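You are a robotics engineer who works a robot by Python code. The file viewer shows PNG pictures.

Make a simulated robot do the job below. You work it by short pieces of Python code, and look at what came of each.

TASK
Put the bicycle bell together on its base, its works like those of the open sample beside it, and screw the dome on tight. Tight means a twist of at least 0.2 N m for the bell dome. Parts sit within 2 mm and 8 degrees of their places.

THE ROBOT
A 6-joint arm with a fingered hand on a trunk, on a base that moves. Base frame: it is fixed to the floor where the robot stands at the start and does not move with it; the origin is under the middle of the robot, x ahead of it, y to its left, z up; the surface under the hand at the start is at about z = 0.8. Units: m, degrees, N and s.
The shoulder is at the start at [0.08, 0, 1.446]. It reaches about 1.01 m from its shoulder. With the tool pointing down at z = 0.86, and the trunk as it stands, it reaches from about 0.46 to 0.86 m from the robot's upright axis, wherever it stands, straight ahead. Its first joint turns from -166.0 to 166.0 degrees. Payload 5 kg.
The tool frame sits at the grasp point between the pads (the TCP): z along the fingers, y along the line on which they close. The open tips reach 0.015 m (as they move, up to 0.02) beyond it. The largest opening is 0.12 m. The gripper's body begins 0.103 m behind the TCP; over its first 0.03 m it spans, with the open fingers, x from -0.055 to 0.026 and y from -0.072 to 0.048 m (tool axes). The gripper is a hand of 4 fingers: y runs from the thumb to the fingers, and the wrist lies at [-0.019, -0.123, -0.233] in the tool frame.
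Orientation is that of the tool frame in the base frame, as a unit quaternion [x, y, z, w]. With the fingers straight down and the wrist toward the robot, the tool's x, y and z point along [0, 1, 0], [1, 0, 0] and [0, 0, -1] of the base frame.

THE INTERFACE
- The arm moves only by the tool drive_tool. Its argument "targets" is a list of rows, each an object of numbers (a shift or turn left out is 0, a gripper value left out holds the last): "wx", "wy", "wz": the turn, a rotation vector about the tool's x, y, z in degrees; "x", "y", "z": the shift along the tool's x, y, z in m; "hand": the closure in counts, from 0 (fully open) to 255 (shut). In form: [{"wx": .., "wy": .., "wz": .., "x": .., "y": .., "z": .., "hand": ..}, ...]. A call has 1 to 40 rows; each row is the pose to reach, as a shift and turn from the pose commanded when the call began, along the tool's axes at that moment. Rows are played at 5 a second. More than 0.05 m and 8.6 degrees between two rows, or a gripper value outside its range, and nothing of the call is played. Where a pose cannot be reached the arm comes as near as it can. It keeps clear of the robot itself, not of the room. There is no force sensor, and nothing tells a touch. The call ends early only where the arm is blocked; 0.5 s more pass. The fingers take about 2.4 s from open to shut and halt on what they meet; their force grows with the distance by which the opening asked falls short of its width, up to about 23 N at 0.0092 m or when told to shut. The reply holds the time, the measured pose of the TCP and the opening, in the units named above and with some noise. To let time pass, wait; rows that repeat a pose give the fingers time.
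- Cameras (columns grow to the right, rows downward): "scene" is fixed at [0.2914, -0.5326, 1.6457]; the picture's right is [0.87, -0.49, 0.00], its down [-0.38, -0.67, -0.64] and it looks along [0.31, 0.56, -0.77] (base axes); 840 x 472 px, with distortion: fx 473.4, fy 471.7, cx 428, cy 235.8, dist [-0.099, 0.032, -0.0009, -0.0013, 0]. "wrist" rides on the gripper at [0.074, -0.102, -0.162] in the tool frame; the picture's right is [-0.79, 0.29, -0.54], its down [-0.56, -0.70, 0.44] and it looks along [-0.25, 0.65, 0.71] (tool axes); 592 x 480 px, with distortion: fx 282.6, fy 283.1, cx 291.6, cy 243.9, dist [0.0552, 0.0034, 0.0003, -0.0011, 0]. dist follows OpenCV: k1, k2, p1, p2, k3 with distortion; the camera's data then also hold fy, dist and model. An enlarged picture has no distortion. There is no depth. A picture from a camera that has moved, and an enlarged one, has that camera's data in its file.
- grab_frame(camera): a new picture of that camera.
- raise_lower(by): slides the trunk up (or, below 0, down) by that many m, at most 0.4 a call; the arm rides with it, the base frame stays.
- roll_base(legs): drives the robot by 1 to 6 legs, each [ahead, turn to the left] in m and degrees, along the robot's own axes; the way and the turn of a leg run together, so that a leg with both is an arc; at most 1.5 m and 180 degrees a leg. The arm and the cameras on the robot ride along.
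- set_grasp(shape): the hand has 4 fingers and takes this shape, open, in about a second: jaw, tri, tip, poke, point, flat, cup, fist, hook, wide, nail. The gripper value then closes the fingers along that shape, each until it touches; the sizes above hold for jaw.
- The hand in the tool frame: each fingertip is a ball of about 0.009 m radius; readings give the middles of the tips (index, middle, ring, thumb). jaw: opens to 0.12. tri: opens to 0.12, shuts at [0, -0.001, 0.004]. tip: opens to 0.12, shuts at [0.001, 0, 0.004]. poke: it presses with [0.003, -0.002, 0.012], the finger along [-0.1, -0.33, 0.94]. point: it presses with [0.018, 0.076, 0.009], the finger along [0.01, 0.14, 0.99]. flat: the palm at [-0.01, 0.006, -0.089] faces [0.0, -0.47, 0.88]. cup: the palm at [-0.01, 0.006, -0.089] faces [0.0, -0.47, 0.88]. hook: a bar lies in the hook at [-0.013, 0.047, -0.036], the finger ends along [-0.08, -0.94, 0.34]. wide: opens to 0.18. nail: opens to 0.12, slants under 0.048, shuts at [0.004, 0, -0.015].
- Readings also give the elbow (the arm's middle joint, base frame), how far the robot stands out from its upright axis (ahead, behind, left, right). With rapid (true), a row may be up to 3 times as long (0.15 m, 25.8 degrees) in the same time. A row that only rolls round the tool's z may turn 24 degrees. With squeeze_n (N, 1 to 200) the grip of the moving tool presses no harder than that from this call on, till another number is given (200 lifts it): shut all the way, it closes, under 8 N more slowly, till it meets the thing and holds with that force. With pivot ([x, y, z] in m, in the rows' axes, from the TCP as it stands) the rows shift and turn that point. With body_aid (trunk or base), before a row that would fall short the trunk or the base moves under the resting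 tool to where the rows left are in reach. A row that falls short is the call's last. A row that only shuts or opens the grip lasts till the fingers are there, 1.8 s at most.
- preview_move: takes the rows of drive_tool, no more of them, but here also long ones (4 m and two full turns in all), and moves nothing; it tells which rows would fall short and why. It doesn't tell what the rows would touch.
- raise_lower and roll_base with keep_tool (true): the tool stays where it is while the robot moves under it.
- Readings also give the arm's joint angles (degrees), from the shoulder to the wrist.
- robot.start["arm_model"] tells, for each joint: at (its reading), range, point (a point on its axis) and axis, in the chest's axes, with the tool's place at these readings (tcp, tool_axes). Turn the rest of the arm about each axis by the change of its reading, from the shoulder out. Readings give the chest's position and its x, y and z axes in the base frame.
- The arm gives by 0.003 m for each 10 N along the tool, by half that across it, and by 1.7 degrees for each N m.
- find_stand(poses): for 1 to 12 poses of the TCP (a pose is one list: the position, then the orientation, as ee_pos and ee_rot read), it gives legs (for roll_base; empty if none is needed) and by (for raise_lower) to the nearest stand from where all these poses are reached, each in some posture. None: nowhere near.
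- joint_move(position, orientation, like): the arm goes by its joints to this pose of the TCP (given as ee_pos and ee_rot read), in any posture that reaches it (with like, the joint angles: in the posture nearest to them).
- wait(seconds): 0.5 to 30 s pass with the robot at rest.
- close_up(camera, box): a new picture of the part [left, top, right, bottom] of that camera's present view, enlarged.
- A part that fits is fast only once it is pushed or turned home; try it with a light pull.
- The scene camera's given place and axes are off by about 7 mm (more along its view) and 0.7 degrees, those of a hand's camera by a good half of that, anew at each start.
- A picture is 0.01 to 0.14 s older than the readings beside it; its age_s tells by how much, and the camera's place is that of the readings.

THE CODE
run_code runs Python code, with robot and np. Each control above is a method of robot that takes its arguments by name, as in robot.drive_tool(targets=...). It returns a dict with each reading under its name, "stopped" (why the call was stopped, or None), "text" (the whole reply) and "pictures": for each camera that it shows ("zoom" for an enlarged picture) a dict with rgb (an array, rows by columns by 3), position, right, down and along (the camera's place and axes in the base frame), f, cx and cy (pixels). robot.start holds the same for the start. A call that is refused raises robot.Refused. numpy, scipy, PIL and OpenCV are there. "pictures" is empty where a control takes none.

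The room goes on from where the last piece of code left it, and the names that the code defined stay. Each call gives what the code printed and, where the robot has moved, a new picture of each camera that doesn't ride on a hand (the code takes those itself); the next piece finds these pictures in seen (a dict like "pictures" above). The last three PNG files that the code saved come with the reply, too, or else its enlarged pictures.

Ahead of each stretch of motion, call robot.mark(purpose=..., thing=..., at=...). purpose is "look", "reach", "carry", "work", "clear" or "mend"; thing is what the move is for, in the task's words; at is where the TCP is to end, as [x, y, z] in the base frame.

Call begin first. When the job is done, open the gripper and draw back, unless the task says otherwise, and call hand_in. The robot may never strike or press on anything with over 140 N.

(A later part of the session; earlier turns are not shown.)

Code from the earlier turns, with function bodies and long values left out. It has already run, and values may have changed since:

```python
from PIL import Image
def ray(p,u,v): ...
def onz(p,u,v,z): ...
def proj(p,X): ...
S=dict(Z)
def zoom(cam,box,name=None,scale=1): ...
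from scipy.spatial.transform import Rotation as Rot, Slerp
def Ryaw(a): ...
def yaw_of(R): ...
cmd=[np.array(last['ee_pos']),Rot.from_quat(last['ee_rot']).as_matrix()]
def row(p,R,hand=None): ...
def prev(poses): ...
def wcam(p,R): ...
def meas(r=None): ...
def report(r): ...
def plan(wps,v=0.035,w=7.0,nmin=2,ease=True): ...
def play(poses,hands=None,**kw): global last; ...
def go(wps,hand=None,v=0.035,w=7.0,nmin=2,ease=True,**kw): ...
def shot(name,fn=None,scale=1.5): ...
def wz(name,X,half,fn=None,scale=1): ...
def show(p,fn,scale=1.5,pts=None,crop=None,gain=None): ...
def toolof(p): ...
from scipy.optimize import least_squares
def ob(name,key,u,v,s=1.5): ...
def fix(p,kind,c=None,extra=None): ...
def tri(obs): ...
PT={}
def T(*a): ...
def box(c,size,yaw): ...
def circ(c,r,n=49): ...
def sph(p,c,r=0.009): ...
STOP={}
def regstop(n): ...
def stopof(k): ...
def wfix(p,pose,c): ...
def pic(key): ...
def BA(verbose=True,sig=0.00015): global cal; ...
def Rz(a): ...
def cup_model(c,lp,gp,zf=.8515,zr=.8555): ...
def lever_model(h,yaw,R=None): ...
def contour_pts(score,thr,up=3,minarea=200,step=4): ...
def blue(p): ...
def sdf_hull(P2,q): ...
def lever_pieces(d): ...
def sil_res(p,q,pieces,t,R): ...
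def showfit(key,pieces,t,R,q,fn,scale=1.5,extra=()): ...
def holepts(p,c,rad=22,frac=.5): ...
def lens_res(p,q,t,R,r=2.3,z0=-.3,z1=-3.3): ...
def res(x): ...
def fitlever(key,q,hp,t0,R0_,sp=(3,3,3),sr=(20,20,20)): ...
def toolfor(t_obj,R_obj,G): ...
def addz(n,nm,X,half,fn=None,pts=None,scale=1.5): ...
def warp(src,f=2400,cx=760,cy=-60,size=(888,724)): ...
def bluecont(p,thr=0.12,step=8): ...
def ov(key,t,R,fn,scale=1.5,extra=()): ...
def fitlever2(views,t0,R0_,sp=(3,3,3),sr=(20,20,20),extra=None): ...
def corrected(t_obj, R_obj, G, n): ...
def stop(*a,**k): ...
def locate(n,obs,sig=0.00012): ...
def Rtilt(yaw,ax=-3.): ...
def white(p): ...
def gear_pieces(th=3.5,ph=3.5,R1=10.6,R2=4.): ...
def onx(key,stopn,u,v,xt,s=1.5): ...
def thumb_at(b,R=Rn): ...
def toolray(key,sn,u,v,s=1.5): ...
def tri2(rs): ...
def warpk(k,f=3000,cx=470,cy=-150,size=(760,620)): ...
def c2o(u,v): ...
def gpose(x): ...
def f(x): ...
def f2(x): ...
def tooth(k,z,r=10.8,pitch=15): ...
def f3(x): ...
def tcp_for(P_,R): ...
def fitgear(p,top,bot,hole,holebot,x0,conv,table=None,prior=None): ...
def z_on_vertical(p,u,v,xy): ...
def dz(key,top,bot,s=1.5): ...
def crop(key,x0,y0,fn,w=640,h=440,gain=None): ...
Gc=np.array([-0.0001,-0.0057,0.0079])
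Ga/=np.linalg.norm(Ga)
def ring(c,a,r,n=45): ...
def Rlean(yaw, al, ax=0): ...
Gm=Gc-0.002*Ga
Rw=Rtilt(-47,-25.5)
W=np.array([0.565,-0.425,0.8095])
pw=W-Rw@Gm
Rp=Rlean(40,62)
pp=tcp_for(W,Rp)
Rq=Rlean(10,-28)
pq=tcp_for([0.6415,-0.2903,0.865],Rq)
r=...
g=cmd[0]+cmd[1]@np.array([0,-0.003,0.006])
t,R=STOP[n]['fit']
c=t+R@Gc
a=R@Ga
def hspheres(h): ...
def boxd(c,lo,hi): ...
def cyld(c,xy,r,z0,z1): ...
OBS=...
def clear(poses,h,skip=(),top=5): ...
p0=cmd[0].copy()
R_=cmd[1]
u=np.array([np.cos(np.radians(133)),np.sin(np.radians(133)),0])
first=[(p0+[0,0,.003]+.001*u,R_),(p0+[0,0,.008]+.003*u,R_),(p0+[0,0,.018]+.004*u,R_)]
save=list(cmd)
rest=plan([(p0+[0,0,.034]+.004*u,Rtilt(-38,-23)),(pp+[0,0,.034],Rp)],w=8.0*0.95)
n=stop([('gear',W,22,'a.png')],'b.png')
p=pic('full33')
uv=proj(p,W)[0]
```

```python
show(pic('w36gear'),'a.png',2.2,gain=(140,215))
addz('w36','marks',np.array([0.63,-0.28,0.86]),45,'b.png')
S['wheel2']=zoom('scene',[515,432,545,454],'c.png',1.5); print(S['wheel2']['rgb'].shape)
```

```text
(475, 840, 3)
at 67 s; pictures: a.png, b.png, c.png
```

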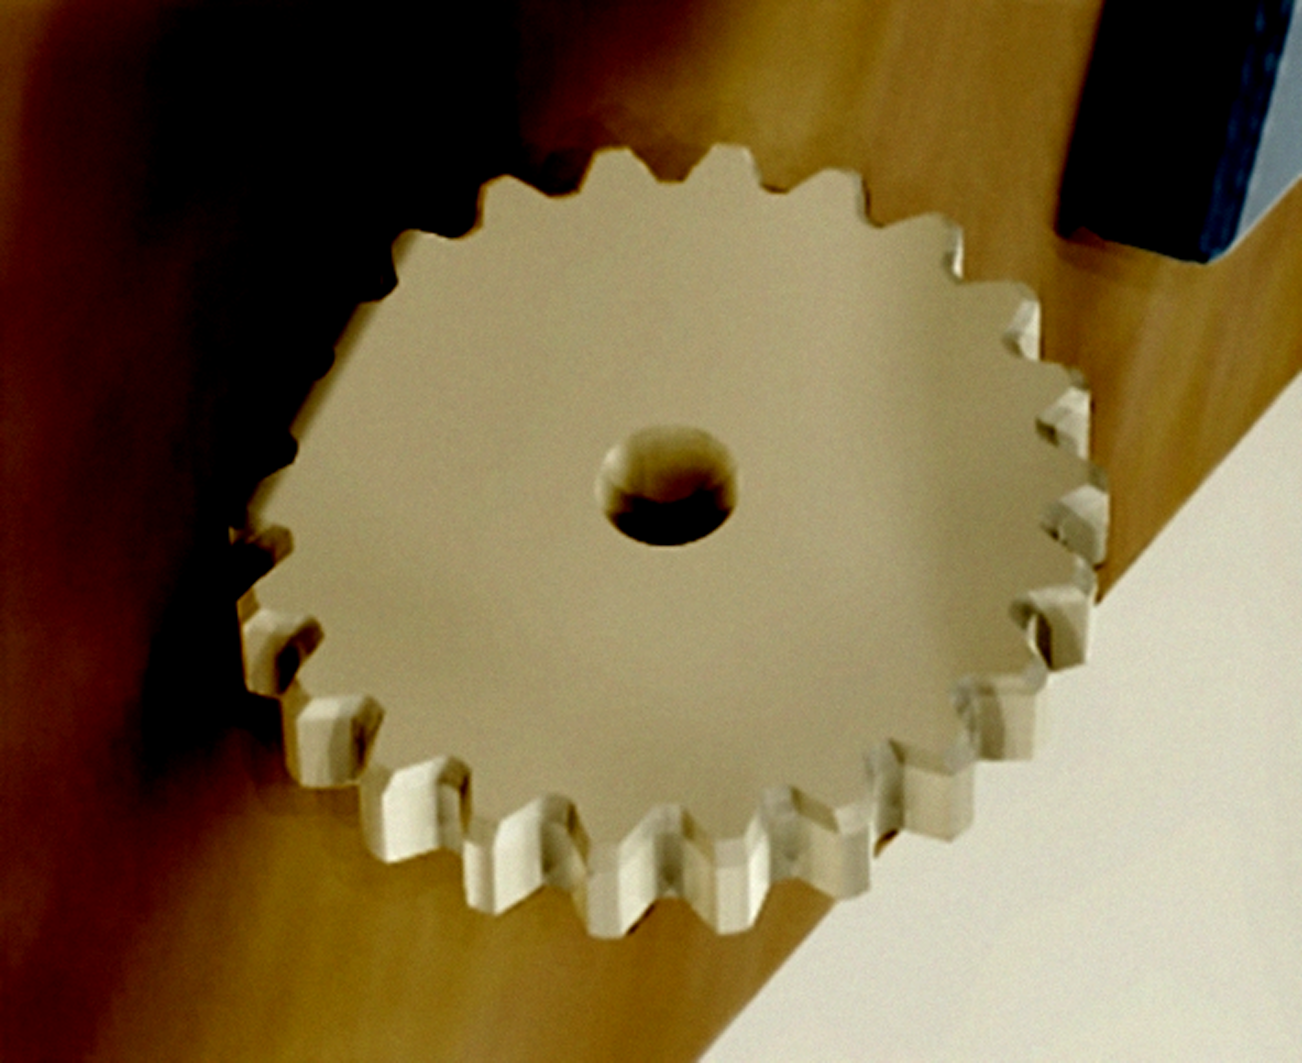

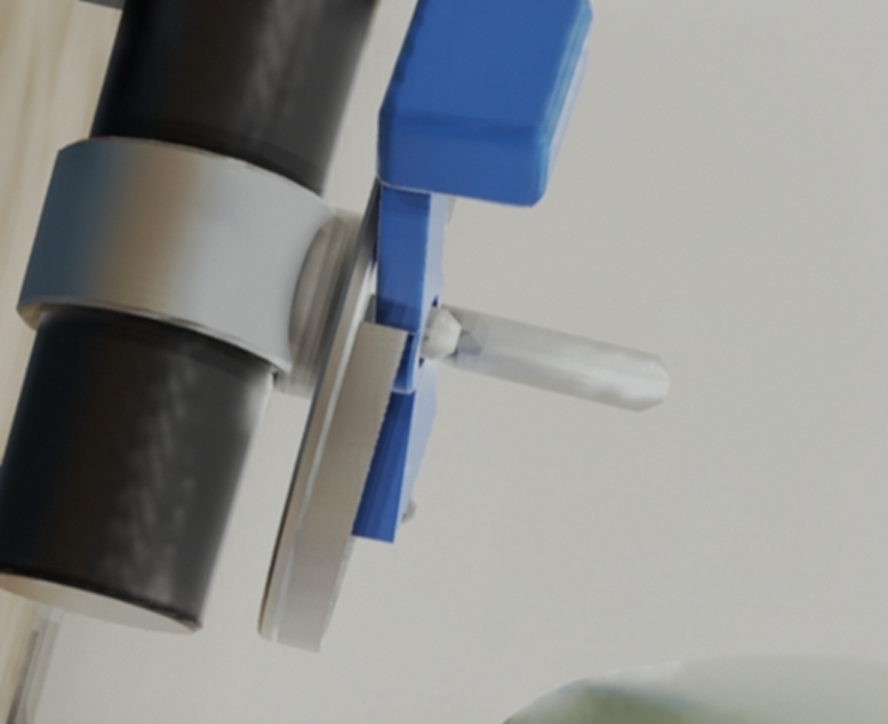

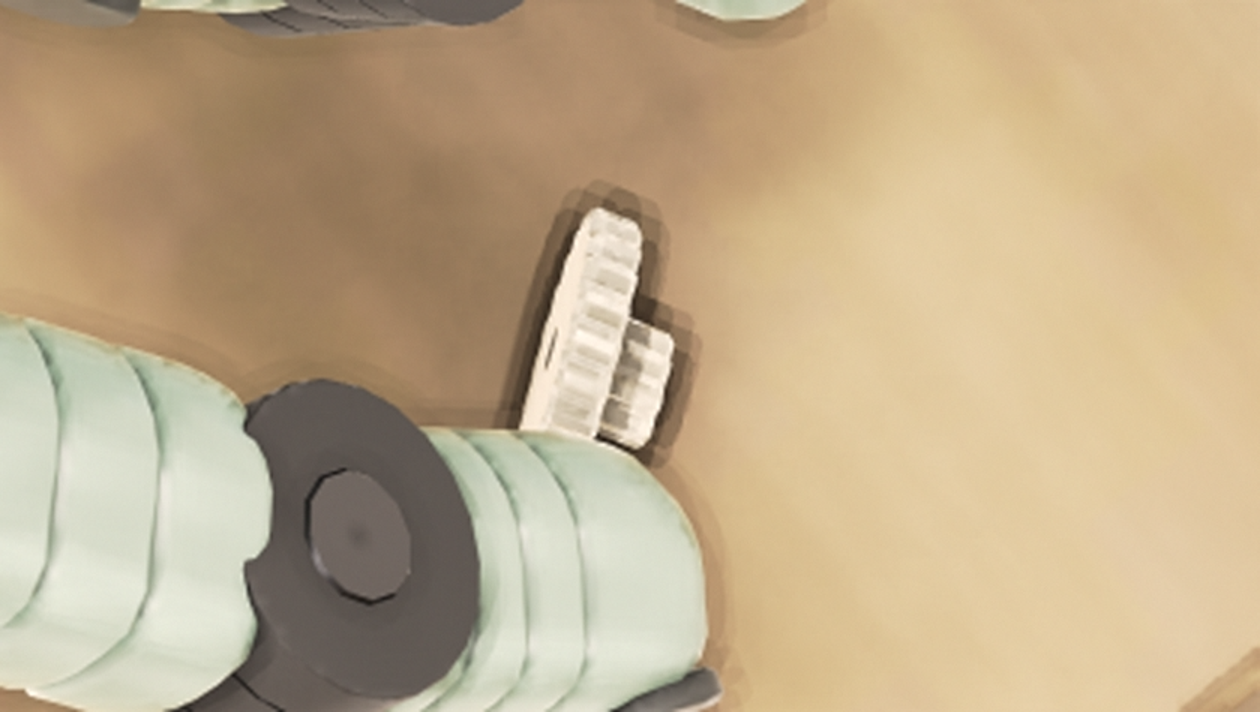

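```python
locate('w36',[('post','w36marks',669,386),('lpin','w36marks',462,335),('gpin','w36marks',416,511)])
pw_=pic('w36gear'); ps_=pic('wheel2')
cv_=lambda u,v,s=2.2:np.array([(u+.5)/s-.5,(v+.5)/s-.5])
top={0:(405,236),1:(494,180),2:(611,150),3:(730,146),4:(840,171),5:(938,218),6:(1018,287),7:(1069,375),8:(1088,474),9:(1076,576),10:(1030,668),11:(955,746),12:(853,806),13:(730,840),14:(604,843),15:(480,820),16:(372,768),17:(291,694)}
def wpose(x):
    az,el,sp=x[3:6]; R=Rz(az)@Rot.from_euler('y',90-el,degrees=True).as_matrix()@Rz(sp); return x[:3]*1e-3,R
def f(x):
    t,R=wpose(x); o=[]
    for k,uv in top.items(): o+=list((proj(pw_,t+R@tooth(k,0,x[6],360/22))[0]-cv_(*uv))/1.)
    o+=list((proj(pw_,t)[0]-cv_(668,485))/1.)
    o+=list((proj(ps_,t)[0]-cv_(552,346,1.5))/2.5)
    return np.array(o)
best=min((least_squares(f,[564,-423,809.5,130,0,sp,10.6]) for sp in range(0,360,45)),key=lambda s:s.cost)
x=best.x; print(x.round(2),best.cost,np.sqrt(np.diag(np.linalg.inv(best.jac.T@best.jac))).round(2),best.fun[-4:].round(1))
tw,Rwh=wpose(x); a=Rwh[:,2]
t,R=STOP['w36']['fit']; tips=STOP['w36']['tips']
show(pic('wheel'),'a.png',1.5,[ring(tw,a,.0106),ring(tw-.004*a,a,.0106),ring(tw-.008*a,a,.0045),t+R@tips[0],t+R@tips[3],ring(t+R@tips[0],ps_['along'],.009),ring(t+R@tips[3],ps_['along'],.010)])
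show(ps_,'b.png',1.5,[ring(tw,a,.0106),ring(tw-.004*a,a,.0106),ring(tw-.008*a,a,.0045)])
```

```text
located [ 0.564  -0.4221  0.8447] minus cmd [ 0.4  -0.41 -1.29] res [ 0.18 -0.11 -0.33  0.17  0.1  -0.04]
[ 564.68 -423.95  808.78  128.28   -0.35  333.86   10.59] 35.78810382487217 [0.29 0.11 0.08 0.23 0.24 0.09 0.03] [-0.3  0.   0.2  1.4]
at 67 s; pictures: a.png, b.png
```

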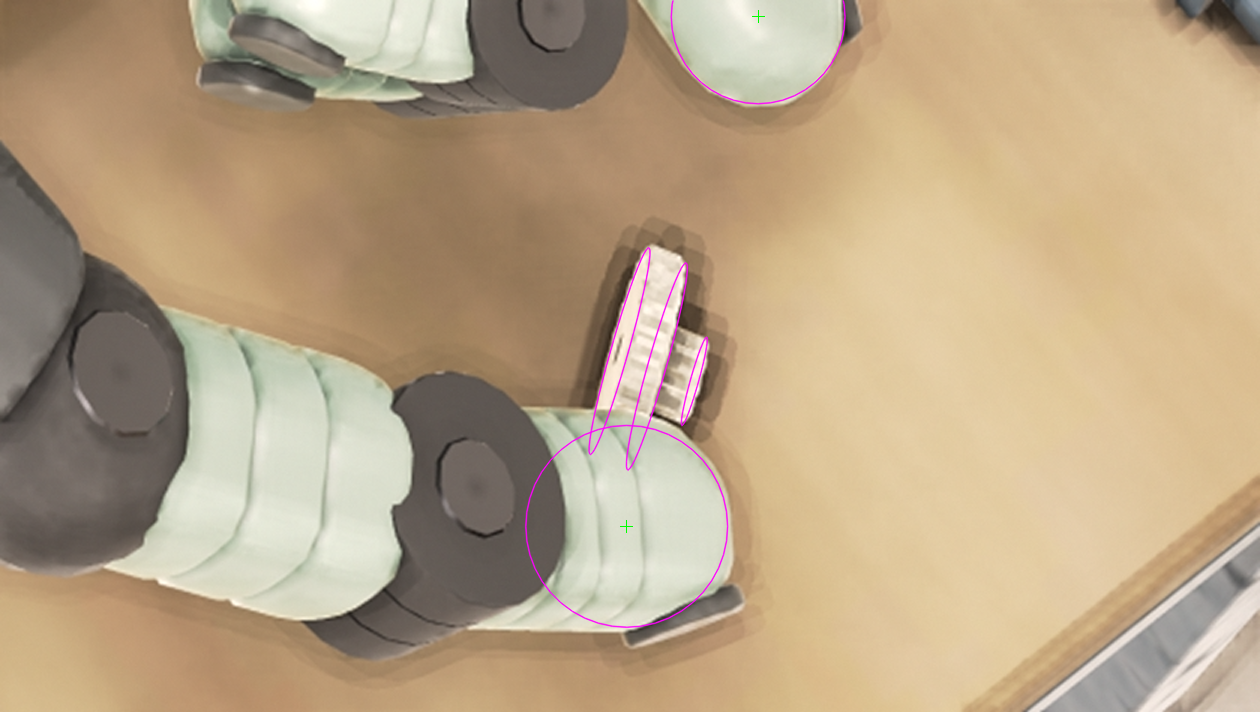

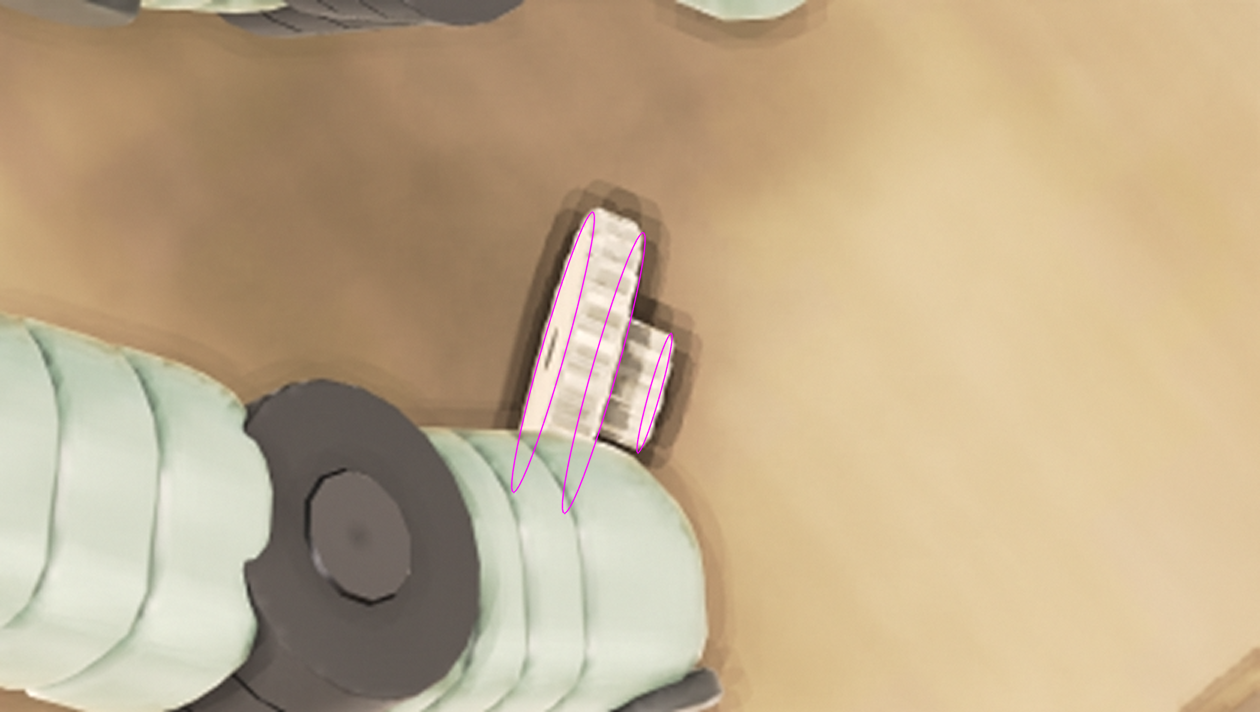

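```python
I0=np.array([0.0014,0.0175,0.0049]); T0=np.array([0.0001,-0.0195,0.0032]); M0=(I0+T0)/2
d=(I0-T0)/np.linalg.norm(I0-T0)
Ralign=Rot.align_vectors([[0,1,0]],[d])[0].as_matrix()     # pinch line -> y
def Rpinch(yaw,al,slope=0.):
    return Rz(yaw)@Rot.from_euler('y',-slope,degrees=True).as_matrix()@Rlean(0,al)@Ralign
Rp=Rpinch(38.3,62,-1.6); print(Rp@d)
C=tw-0.0014*a+[0,0,.0006]
pp=C-Rp@M0
t,R=STOP['w36']['fit']; err=t-STOP['w36']['cmd'][0]
pc=pp-np.array([0.0004,-0.0002,-0.0008])
print(pp,pc); clear([(pp,Rp)],.022)
robot.mark(purpose='reach',thing='gear',at=pc.round(4).tolist())
poses=plan([(pc+[0,0,.012],Rp),(pc,Rp)],v=0.009)
play(poses,[197]*len(poses))
n=stop([('gear',tw,30,'a.png')],None)
S['wheel3']=zoom('scene',[507,428,549,460]); 
t,R=STOP[n]['fit']; tips=STOP[n]['tips']; ps_=pic('wheel3')
show(ps_,'b.png',1.5,[ring(tw,a,.0106),ring(tw-.004*a,a,.0106),t+R@tips[0],t+R@tips[3],ring(t+R@tips[0],ps_['along'],.009),ring(t+R@tips[3],ps_['along'],.010)])
```

```text
[ 0.7845  0.6195 -0.0279]
[ 0.5642 -0.422   0.812 ] [ 0.5638 -0.4218  0.8128]
[(('tb', 'table'), np.float64(-0.5), 0), (('ib', 'table'), np.float64(-0.2), 0), (('idip', 'table'), np.float64(6.9), 0), (('tip', 'table'), np.float64(9.7), 0), (('iprox', 'block'), np.float64(10.5), 0)] of 1
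t 68.1 stopped None pos [ 0.5649 -0.4212  0.8108] yaw 39.7 err mm [ 1.1  0.6 -2. ] rot err [0.26 0.11 0.  ] open 0.0282
w37 [ 0.5651 -0.4214  0.8119] yaw 39.62 minus cmd [ 1.3  0.4 -0.9] [ 0.15  0.11 -0.05] tips [[0.0009, 0.0217, 0.0045], [0.0007, -0.0233, 0.0032]]
at 68 s; pictures: scene, a.png, b.png
```

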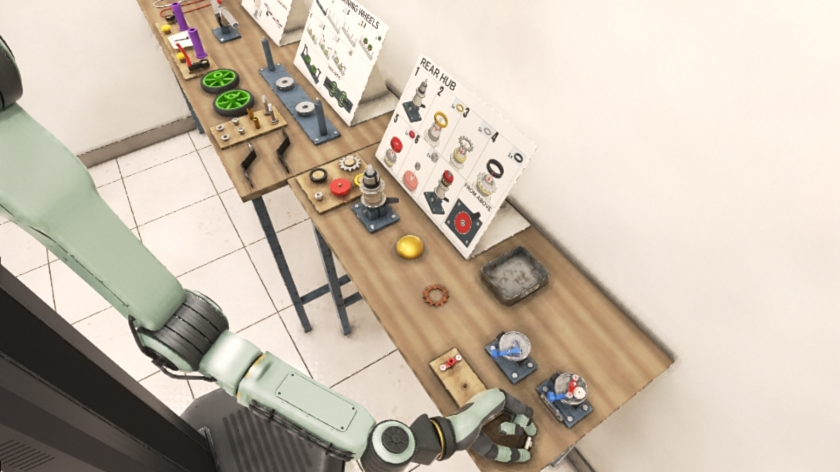

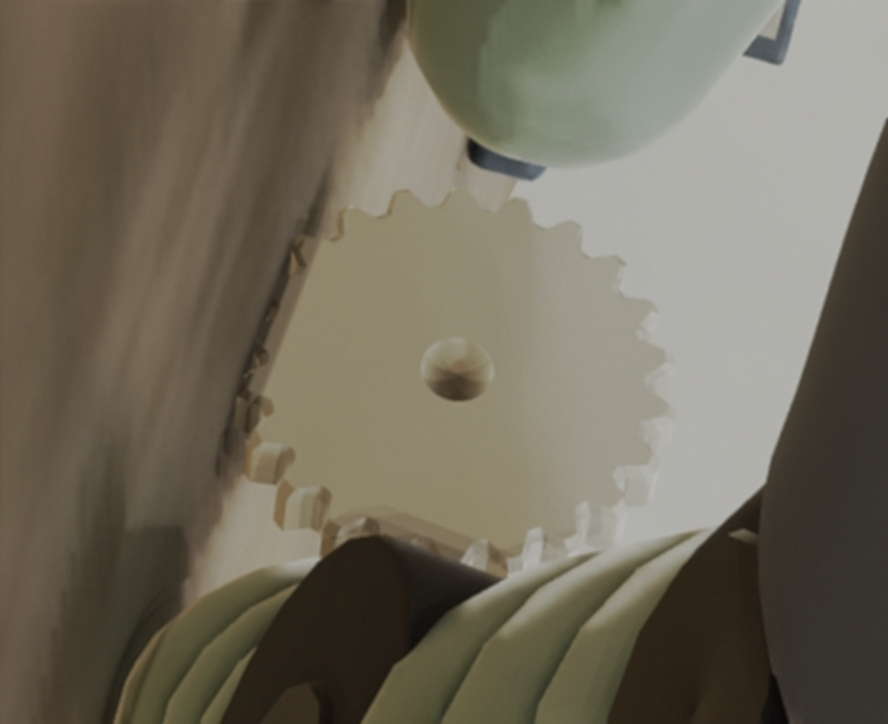

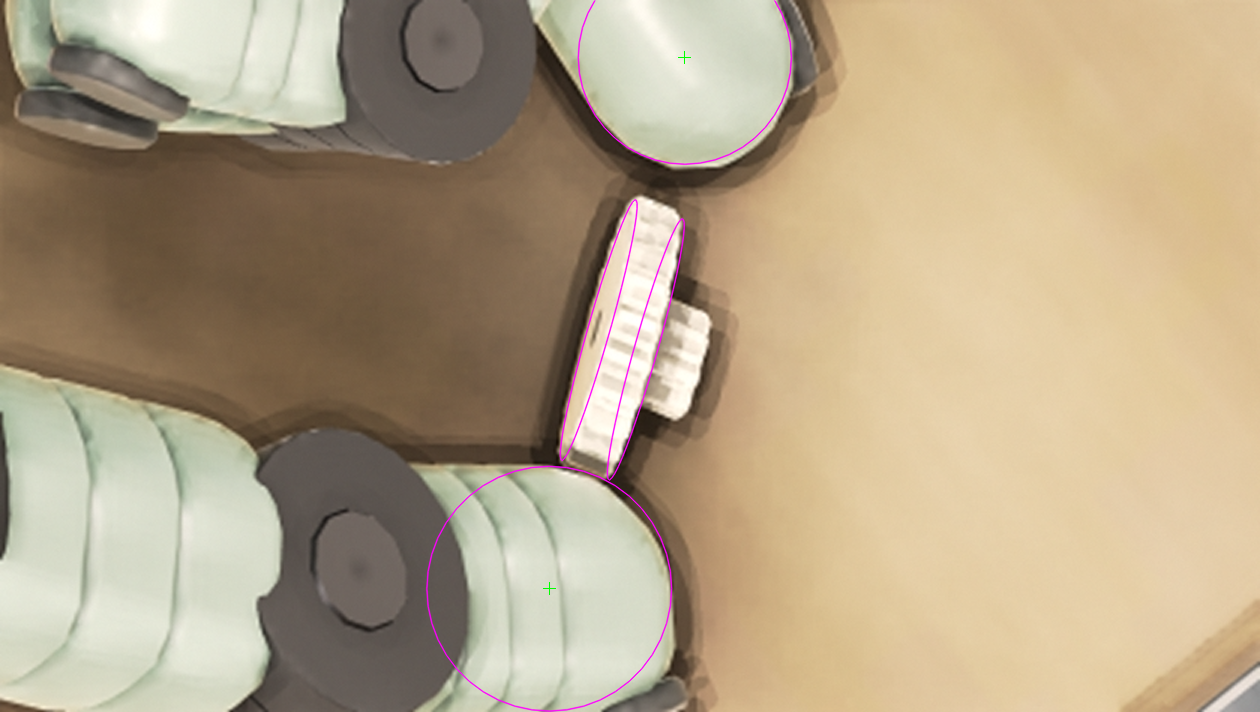

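```python
locate('w37',[(tw,'w37gear',457,369)])
t,R=STOP['w37']['fit']; tips=STOP['w37']['tips']
e1=np.array([np.cos(np.radians(38.28)),np.sin(np.radians(38.28)),0]); B=np.array([e1,a,[0,0,1]])
for i in(0,3): print('tips',(B@(t+R@tips[i]-tw)*1e3).round(2))
ps_=pic('wheel3')
for nm,uv in(('index',(685,60)),('thumb',(552,588))):
    X=onz(ps_,*cv_(*uv,1.5),0.8092) if onz.__code__.co_argcount==4 else onz(ps_,cv_(*uv,1.5),0.8092)
    print(nm,(B@(np.ravel(X)-tw)*1e3).round(2))
p=pic('w37gear'); v=t+R@tips[0]-p['position']; v2=t+R@tips[3]-p['position']
show(p,'a.png',1.5,[ring(tw,a,.0106),t+R@tips[0],t+R@tips[3],ring(t+R@tips[0],v,.009),ring(t+R@tips[3],v2,.010),np.array([tw-.03*e1,tw+.03*e1])-.0014*a],gain=(20,200))
```

```text
located [ 0.565  -0.4215  0.8113] minus cmd [ 1.16  0.27 -1.42] res [-0.03  0.  ]
tips [23.59 -1.29  0.19]
tips [-21.43  -1.29  -0.13]
index [23.66 -1.37  0.42]
thumb [-21.15  -1.48   0.42]
at 68 s; pictures: a.png
```

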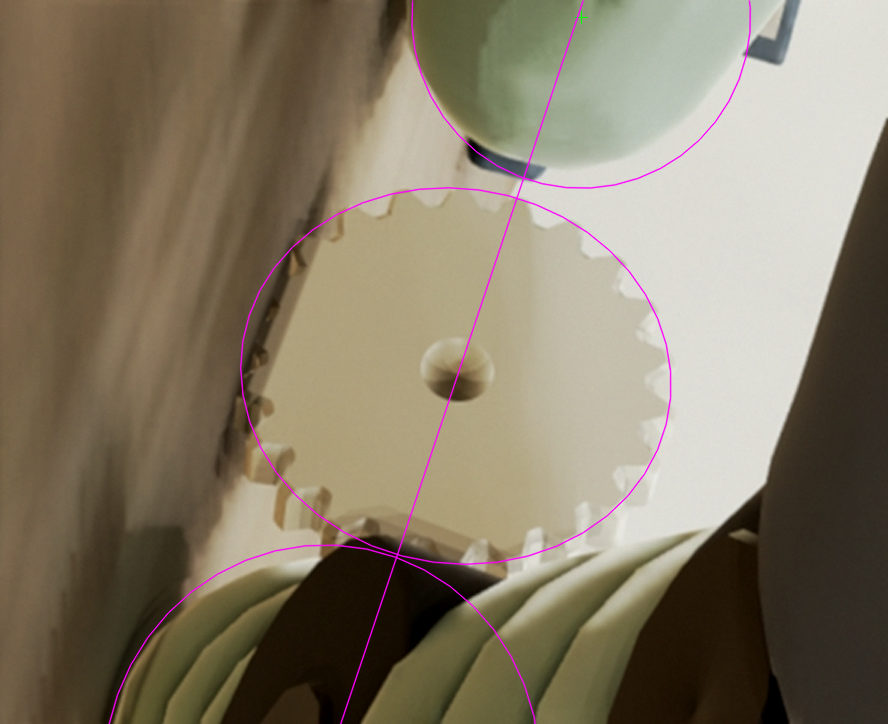

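```python
p0=cmd[0].copy(); R_=cmd[1]; p1=p0-0.0014*e1+[0,0,.0005]
robot.mark(purpose='reach',thing='gear',at=p1.round(4).tolist())
play([(p1,R_),(p1,R_),(p1,R_),(p1+[0,0,.002],R_),(p1+[0,0,.006],R_)],[197,221,221,221,221],squeeze_n=2.5)
n=stop([('gear',tw+[0,0,.005],30,'a.png')],None)
S['wheel4']=zoom('scene',[507,428,549,460]); 
t,R=STOP[n]['fit']; tips=STOP[n]['tips']; ps_=pic('wheel4')
show(ps_,'b.png',1.5,[t+R@tips[0],t+R@tips[3],ring(t+R@tips[0],ps_['along'],.009),ring(t+R@tips[3],ps_['along'],.010)])
```

```text
t 70.2 stopped None pos [ 0.5635 -0.4228  0.819 ] yaw 39.7 err mm [ 0.8 -0.2 -0.3] rot err [0.12 0.18 0.04] open 0.0142
w38 [ 0.564  -0.4221  0.8187] yaw 39.66 minus cmd [ 1.3  0.5 -0.6] [ 0.1   0.14 -0.01] tips [[0.0026, 0.0153, 0.0059], [-0.0002, -0.0181, 0.003]]
at 70 s; pictures: scene, a.png, b.png
```

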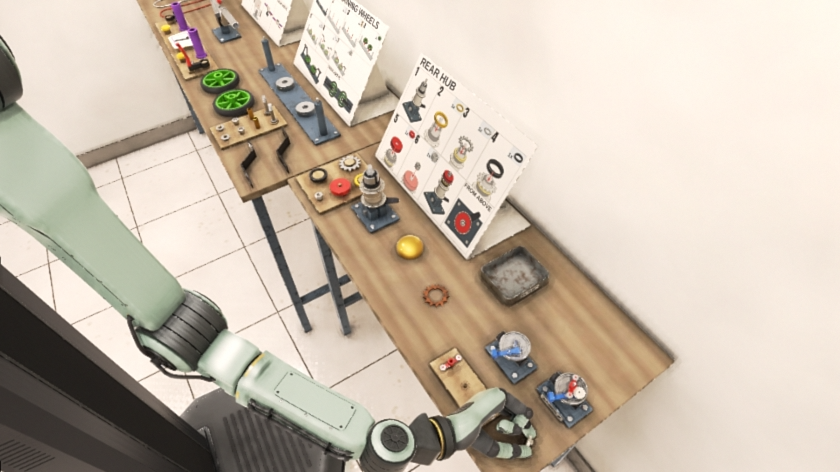

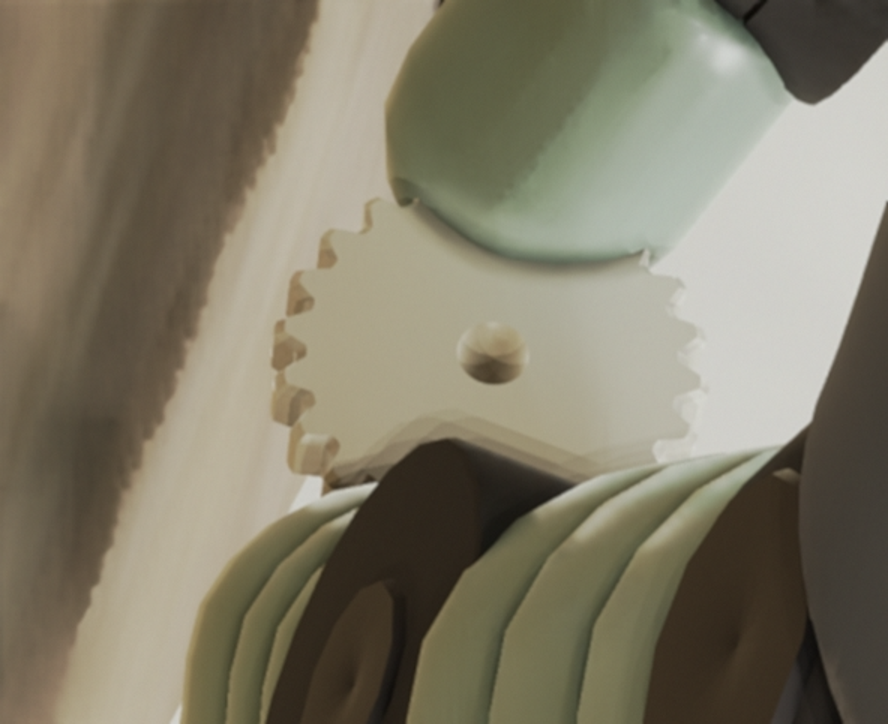

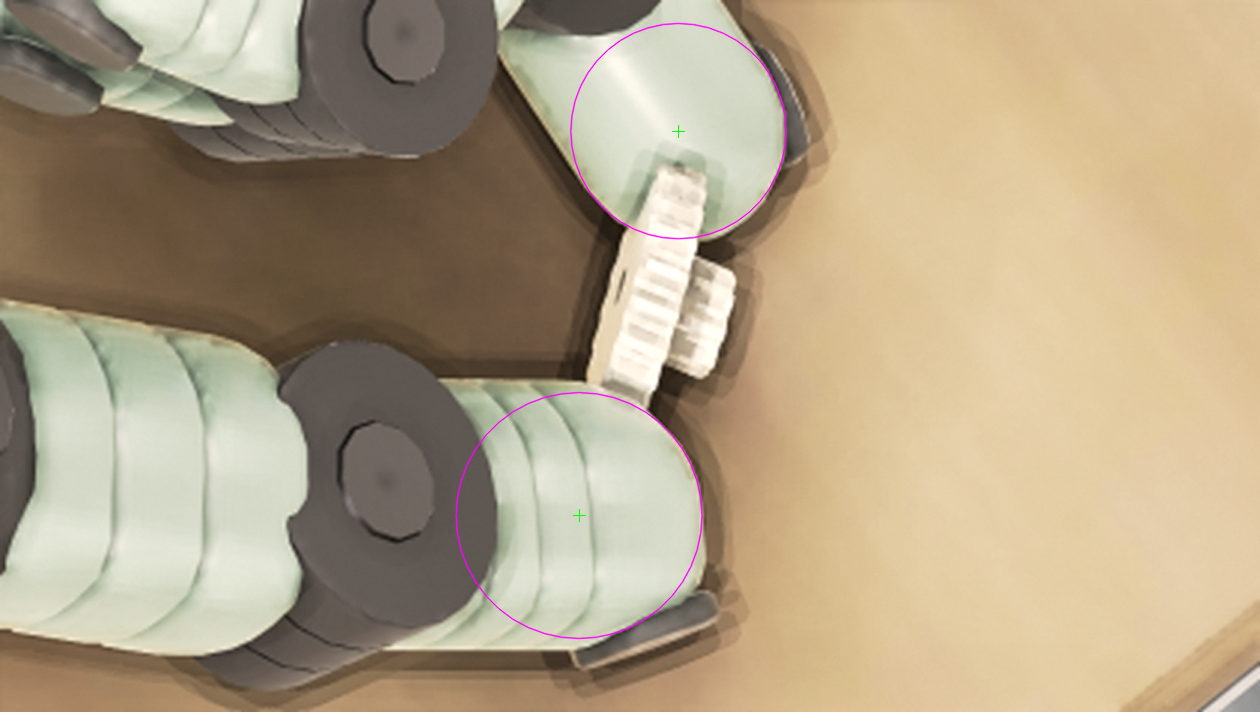

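```python
show(pic('w38gear'),'a.png',3,gain=(110,200)); Image.open('a.png').crop((450,300,1500,1050)).save('a.png')
```

```text
at 70 s; pictures: a.png
```

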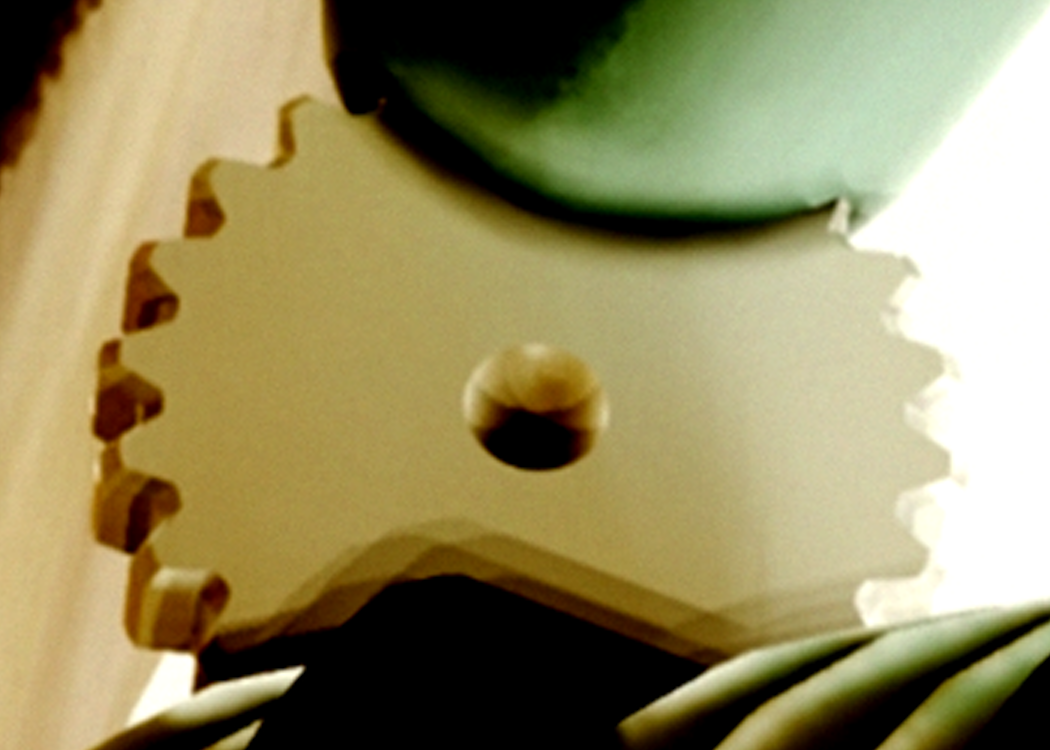

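```python
def fitw(key,top,hole,conv,x0,extra=None,rf=10.55,spins=range(0,360,30),posef=None):
    p=pic(key); posef=posef or wpose
    def f(x):
        t,R=posef(x); o=[]
        for k,uv in top.items(): o+=list((proj(p,t+R@tooth(k,0,x[6],360/22))[0]-conv(*uv))/1.)
        if hole: o+=list((proj(p,t)[0]-conv(*hole))/1.)
        o.append((x[6]-rf)/.05)
        if extra: o+=list(extra(t,R))
        return np.array(o)
    b=min((least_squares(f,list(x0)+[sp,rf]) for sp in spins),key=lambda s:s.cost)
    print(b.x.round(2),'cost %.1f'%b.cost,'sd',np.sqrt(np.diag(np.linalg.inv(b.jac.T@b.jac))).round(2)); return posef(b.x)
conv=lambda u,v:np.array([(450+u+.5)/3-.5,(300+v+.5)/3-.5])
top={0:(160,558),1:(122,452),2:(122,347),3:(154,253),4:(216,168),5:(299,106),11:(906,268),12:(942,361),13:(949,462),14:(925,560)}
ps_=pic('wheel4')
tg,Rg=fitw('w38gear',top,(536,406),conv,[564,-424,815,128,0],extra=lambda t,R:(proj(ps_,t)[0]-cv_(622,283,1.5))/2.5)
t,R=STOP['w38']['fit']; tips=STOP['w38']['tips']
G=(R.T@(tg-t),R.T@Rg); print('in hand',G[0].round(4),G[1][:,2].round(3))
a2=Rg[:,2]; e1=R@d; e1-=a2*(e1@a2); e1/=np.linalg.norm(e1); B=np.array([e1,a2,np.cross(e1,a2)])
for i in(0,3): print('tips',(B@(t+R@tips[i]-tg)*1e3).round(2))
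show(ps_,'b.png',1.5,[ring(tg,a2,.0106),ring(tg-.004*a2,a2,.0106),ring(tg-.008*a2,a2,.0045)])
```

```text
[ 566.68 -422.87  815.58  127.77    0.62   43.24   10.45] cost 8.1 sd [0.29 0.11 0.03 0.62 0.56 0.33 0.03]
in hand [0.0017 0.0015 0.0035] [ 0.463  0.033 -0.886]
tips [13.96 -1.27 -1.21]
tips [-19.62  -1.11   0.86]
at 70 s; pictures: b.png
```

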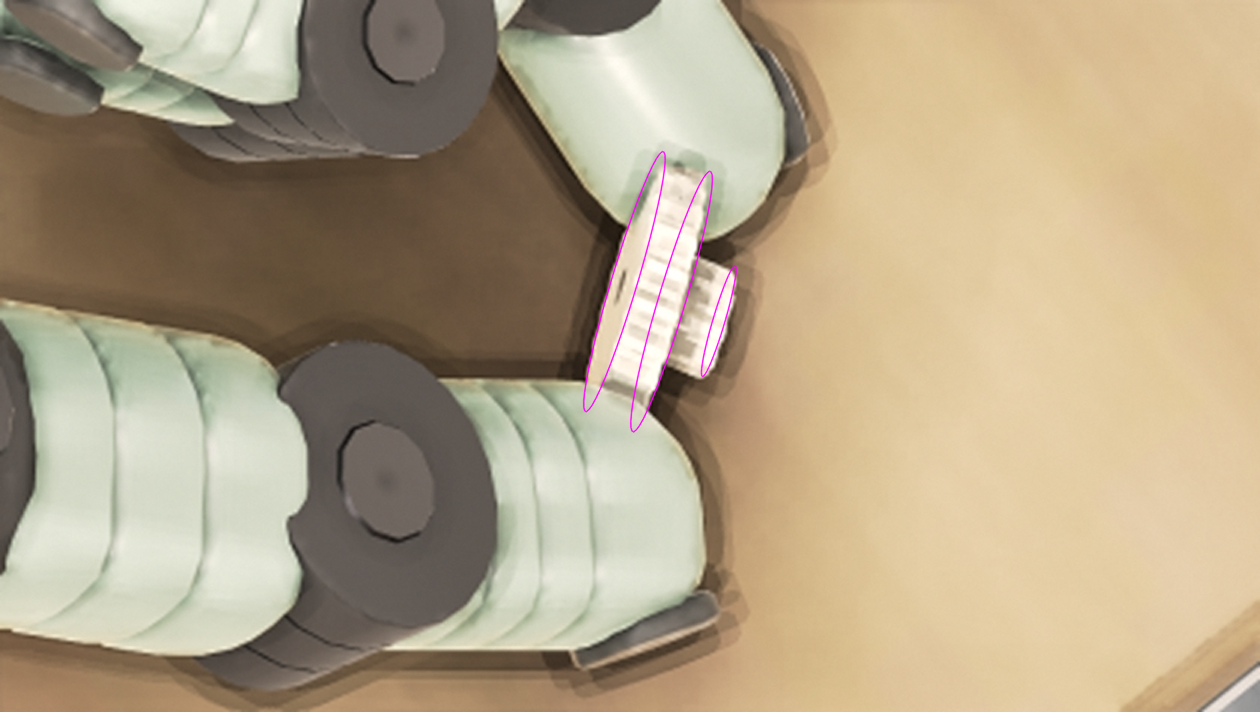

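```python
gp=PT['gpin']; po=PT['post']; lp=PT['lpin']
Rl=Rz(-22.5)
sec=np.array([[x,y,0] for x in np.arange(0,.0205,.0005) for y in np.arange(-.007,.0071,.0005) if abs(y)<=.0029+(x-.003)*.247 and np.hypot(x,y)<=.0204])@Rl.T+[lp[0],lp[1],0.8562]
rim=np.vstack([circ((po[0],po[1],.856),r,181) for r in(.0275,.0282,.029)])
def minz(xy,r,P_): 
    dd=np.linalg.norm(P_[:,:2]-xy,axis=1); m=dd<r
    return (P_[m,2]+np.sqrt(r*r-dd[m]**2)).max() if m.any() else 0
for yaw in(0,5,10,15,19,25):
    e=np.array([np.cos(np.radians(yaw)),np.sin(np.radians(yaw))])
    i_=gp[:2]+.014*e; t_=gp[:2]-.0196*e
    print(yaw,'index rim %.4f'%minz(i_,.009,rim),'thumb rim %.4f sector %.4f'%(minz(t_,.0102,rim),minz(t_,.0102,sec)))
def Rgear(yaw,G):
    # tool attitude that puts the gear's axis straight up, pinch line toward yaw
    ax=G[1][:,2]; e=d-ax*(d@ax); e/=np.linalg.norm(e); Bt=np.array([e,np.cross(ax,e),ax]); return Rz(yaw)@Bt
for yaw in(8,10,12,14):
    Rq=Rgear(yaw,G); pq=np.array([gp[0],gp[1],0.8660])-Rq@G[0]
    r=robot.preview_move(targets=[row(p,R) for p,R in [(cmd[0]+[0,0,.05],cmd[1]),(pq+[0,0,.01],Rq),(pq,Rq),(pq+[.002,-.002,-.002],Rq)]]); print(yaw,r['text'].split('\n')[0][:100])
Rq=Rgear(10,G); pq=np.array([gp[0],gp[1],0.8660])-Rq@G[0]; print(pq,Rq.round(3))
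sl=Slerp([0,1],Rot.from_matrix([cmd[1],Rq]))
wps=[(cmd[0]+[.002,.004,.03],sl(.15).as_matrix()),(np.array([.592,-.375,.888]),sl(.55).as_matrix()),(pq+[-.006,-.02,.02],sl(.92).as_matrix()),(pq+[0,0,.007],Rq)]
poses=plan(wps,v=0.025,w=7.5); clear(poses,.018,top=8); clear([(pq,Rq)],.018,top=6)
```

```text
0 index rim 0.8642 thumb rim 0.8634 sector 0.8658
5 index rim 0.8638 thumb rim 0.8644 sector 0.8652
10 index rim 0.8633 thumb rim 0.8651 sector 0.8644
15 index rim 0.8626 thumb rim 0.8656 sector 0.8634
19 index rim 0.8619 thumb rim 0.8658 sector 0.8624
25 index rim 0.8603 thumb rim 0.8661 sector 0.8606
8 every row is in reach
10 every row is in reach
12 every row is in reach
14 every row is in reach
[ 0.6403 -0.2936  0.8682] [[-0.123  0.992 -0.027]
 [ 0.878  0.122  0.463]
 [ 0.463  0.033 -0.886]]
[(('tb', 'cup'), np.float64(5.5), 14), (('ib', 'cup'), np.float64(6.4), 14), (('tb', 'post'), np.float64(10.2), 14), (('ib', 'post'), np.float64(12.7), 14), (('ib', 'spad'), np.float64(14.2), 6), (('tb', 'table'), np.float64(15.4), 0), (('tb', 'pad'), np.float64(15.6), 14), (('ib', 'table'), np.float64(16.1), 0)] of 15
[(('tb', 'cup'), np.float64(-1.5), 0), (('ib', 'cup'), np.float64(-0.6), 0), (('tb', 'post'), np.float64(10.2), 0), (('ib', 'post'), np.float64(12.7), 0), (('tb', 'pad'), np.float64(13.8), 0), (('rpip', 'scup'), np.float64(17.4), 0)] of 1
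at 70 s; pictures: scene
```

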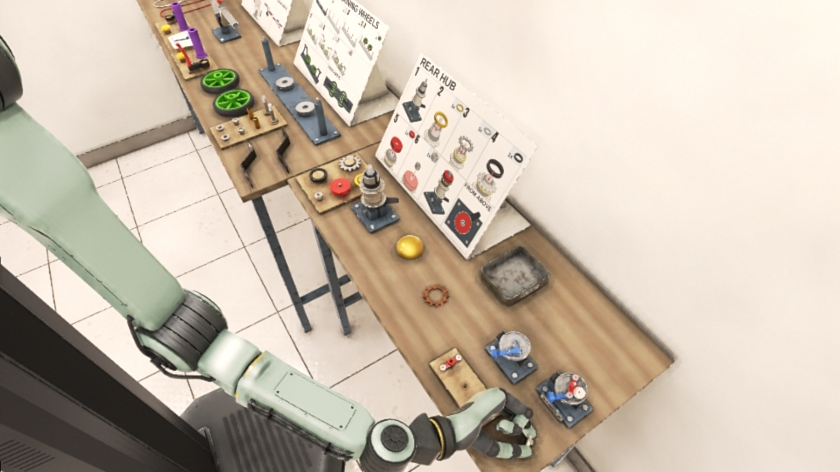

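```python
wps[-1]=(pq+[-.0003,0,.0072],Rq)
poses=plan(wps,v=0.025,w=7.8)
robot.mark(purpose='carry',thing='gear',at=pq.round(4).tolist())
play(poses)
n=stop([('gear',cmd[0]+cmd[1]@G[0],30,'a.png'),('base',np.array([.632,-.281,.865]),48,'b.png')],'c.png')
```

```text
t 73.7 stopped None pos [ 0.6405 -0.2927  0.8759] yaw 7.0 err mm [0.5 0.9 0.5] rot err [0.33 0.21 0.02] open 0.0135
w39 [ 0.6408 -0.2927  0.8757] yaw 7.05 minus cmd [0.8 0.9 0.3] [0.32 0.18 0.06] tips [[0.0026, 0.0153, 0.0059], [0.0001, -0.0184, 0.0036]]
at 74 s; pictures: scene, c.png, a.png, b.png
```

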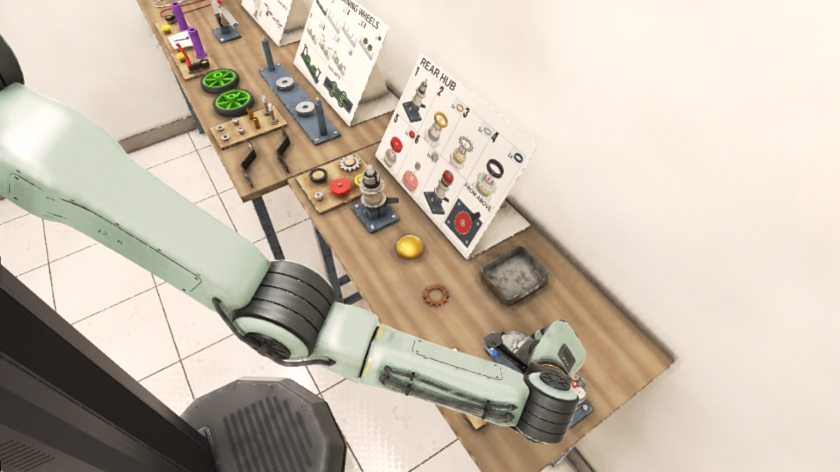

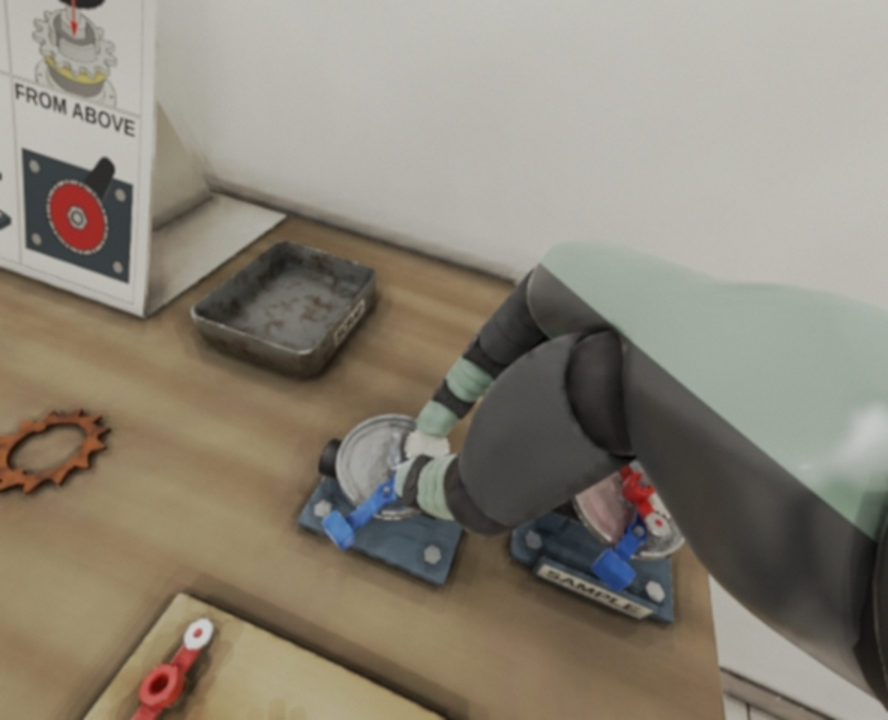

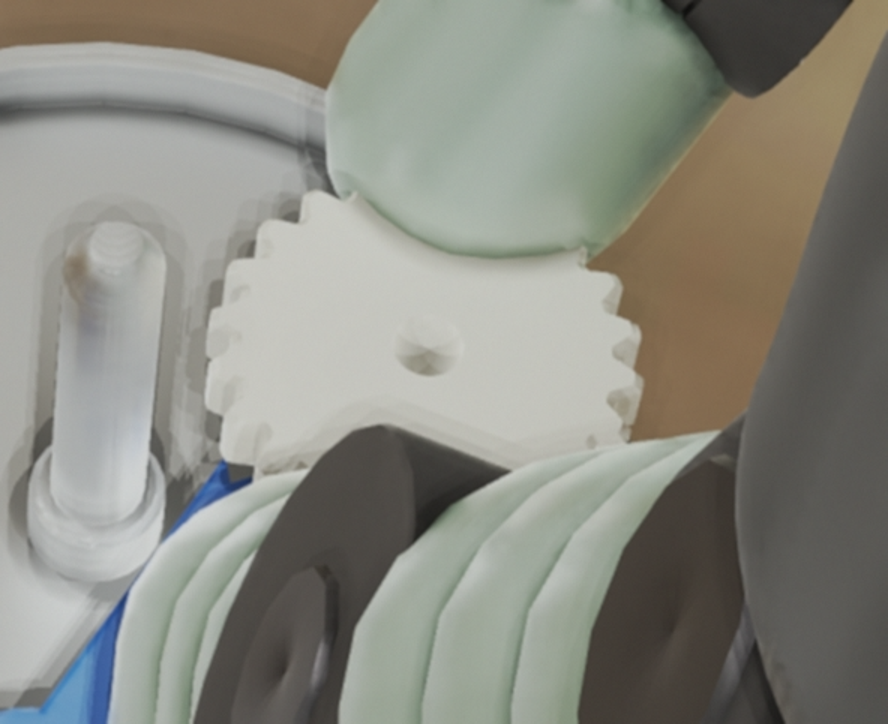

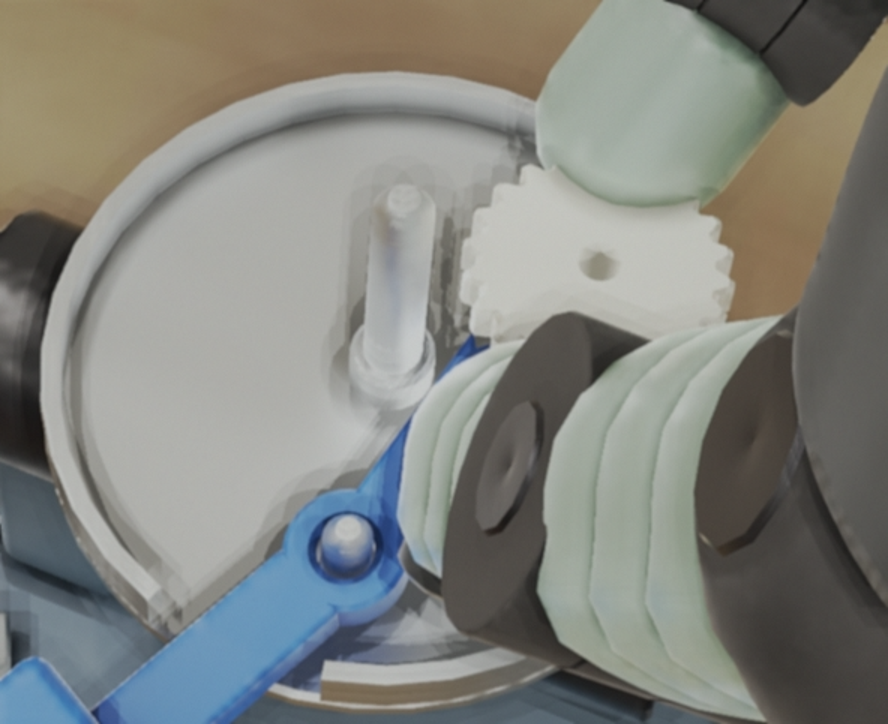

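```python
addz('w39','red',PT['redhole']+[.008,0,0],40,'b.png',pts=[PT['redhole'],PT['riv1']])
addz('w39','samp',PT['slpin'],36,'c.png',pts=[PT['slpin'],PT['sriv2']])
show(pic('w39gear'),'a.png',3,gain=(150,215)); Image.open('a.png').crop((50,300,1350,1050)).save('a.png')
```

```text
at 74 s; pictures: b.png, c.png, a.png
```

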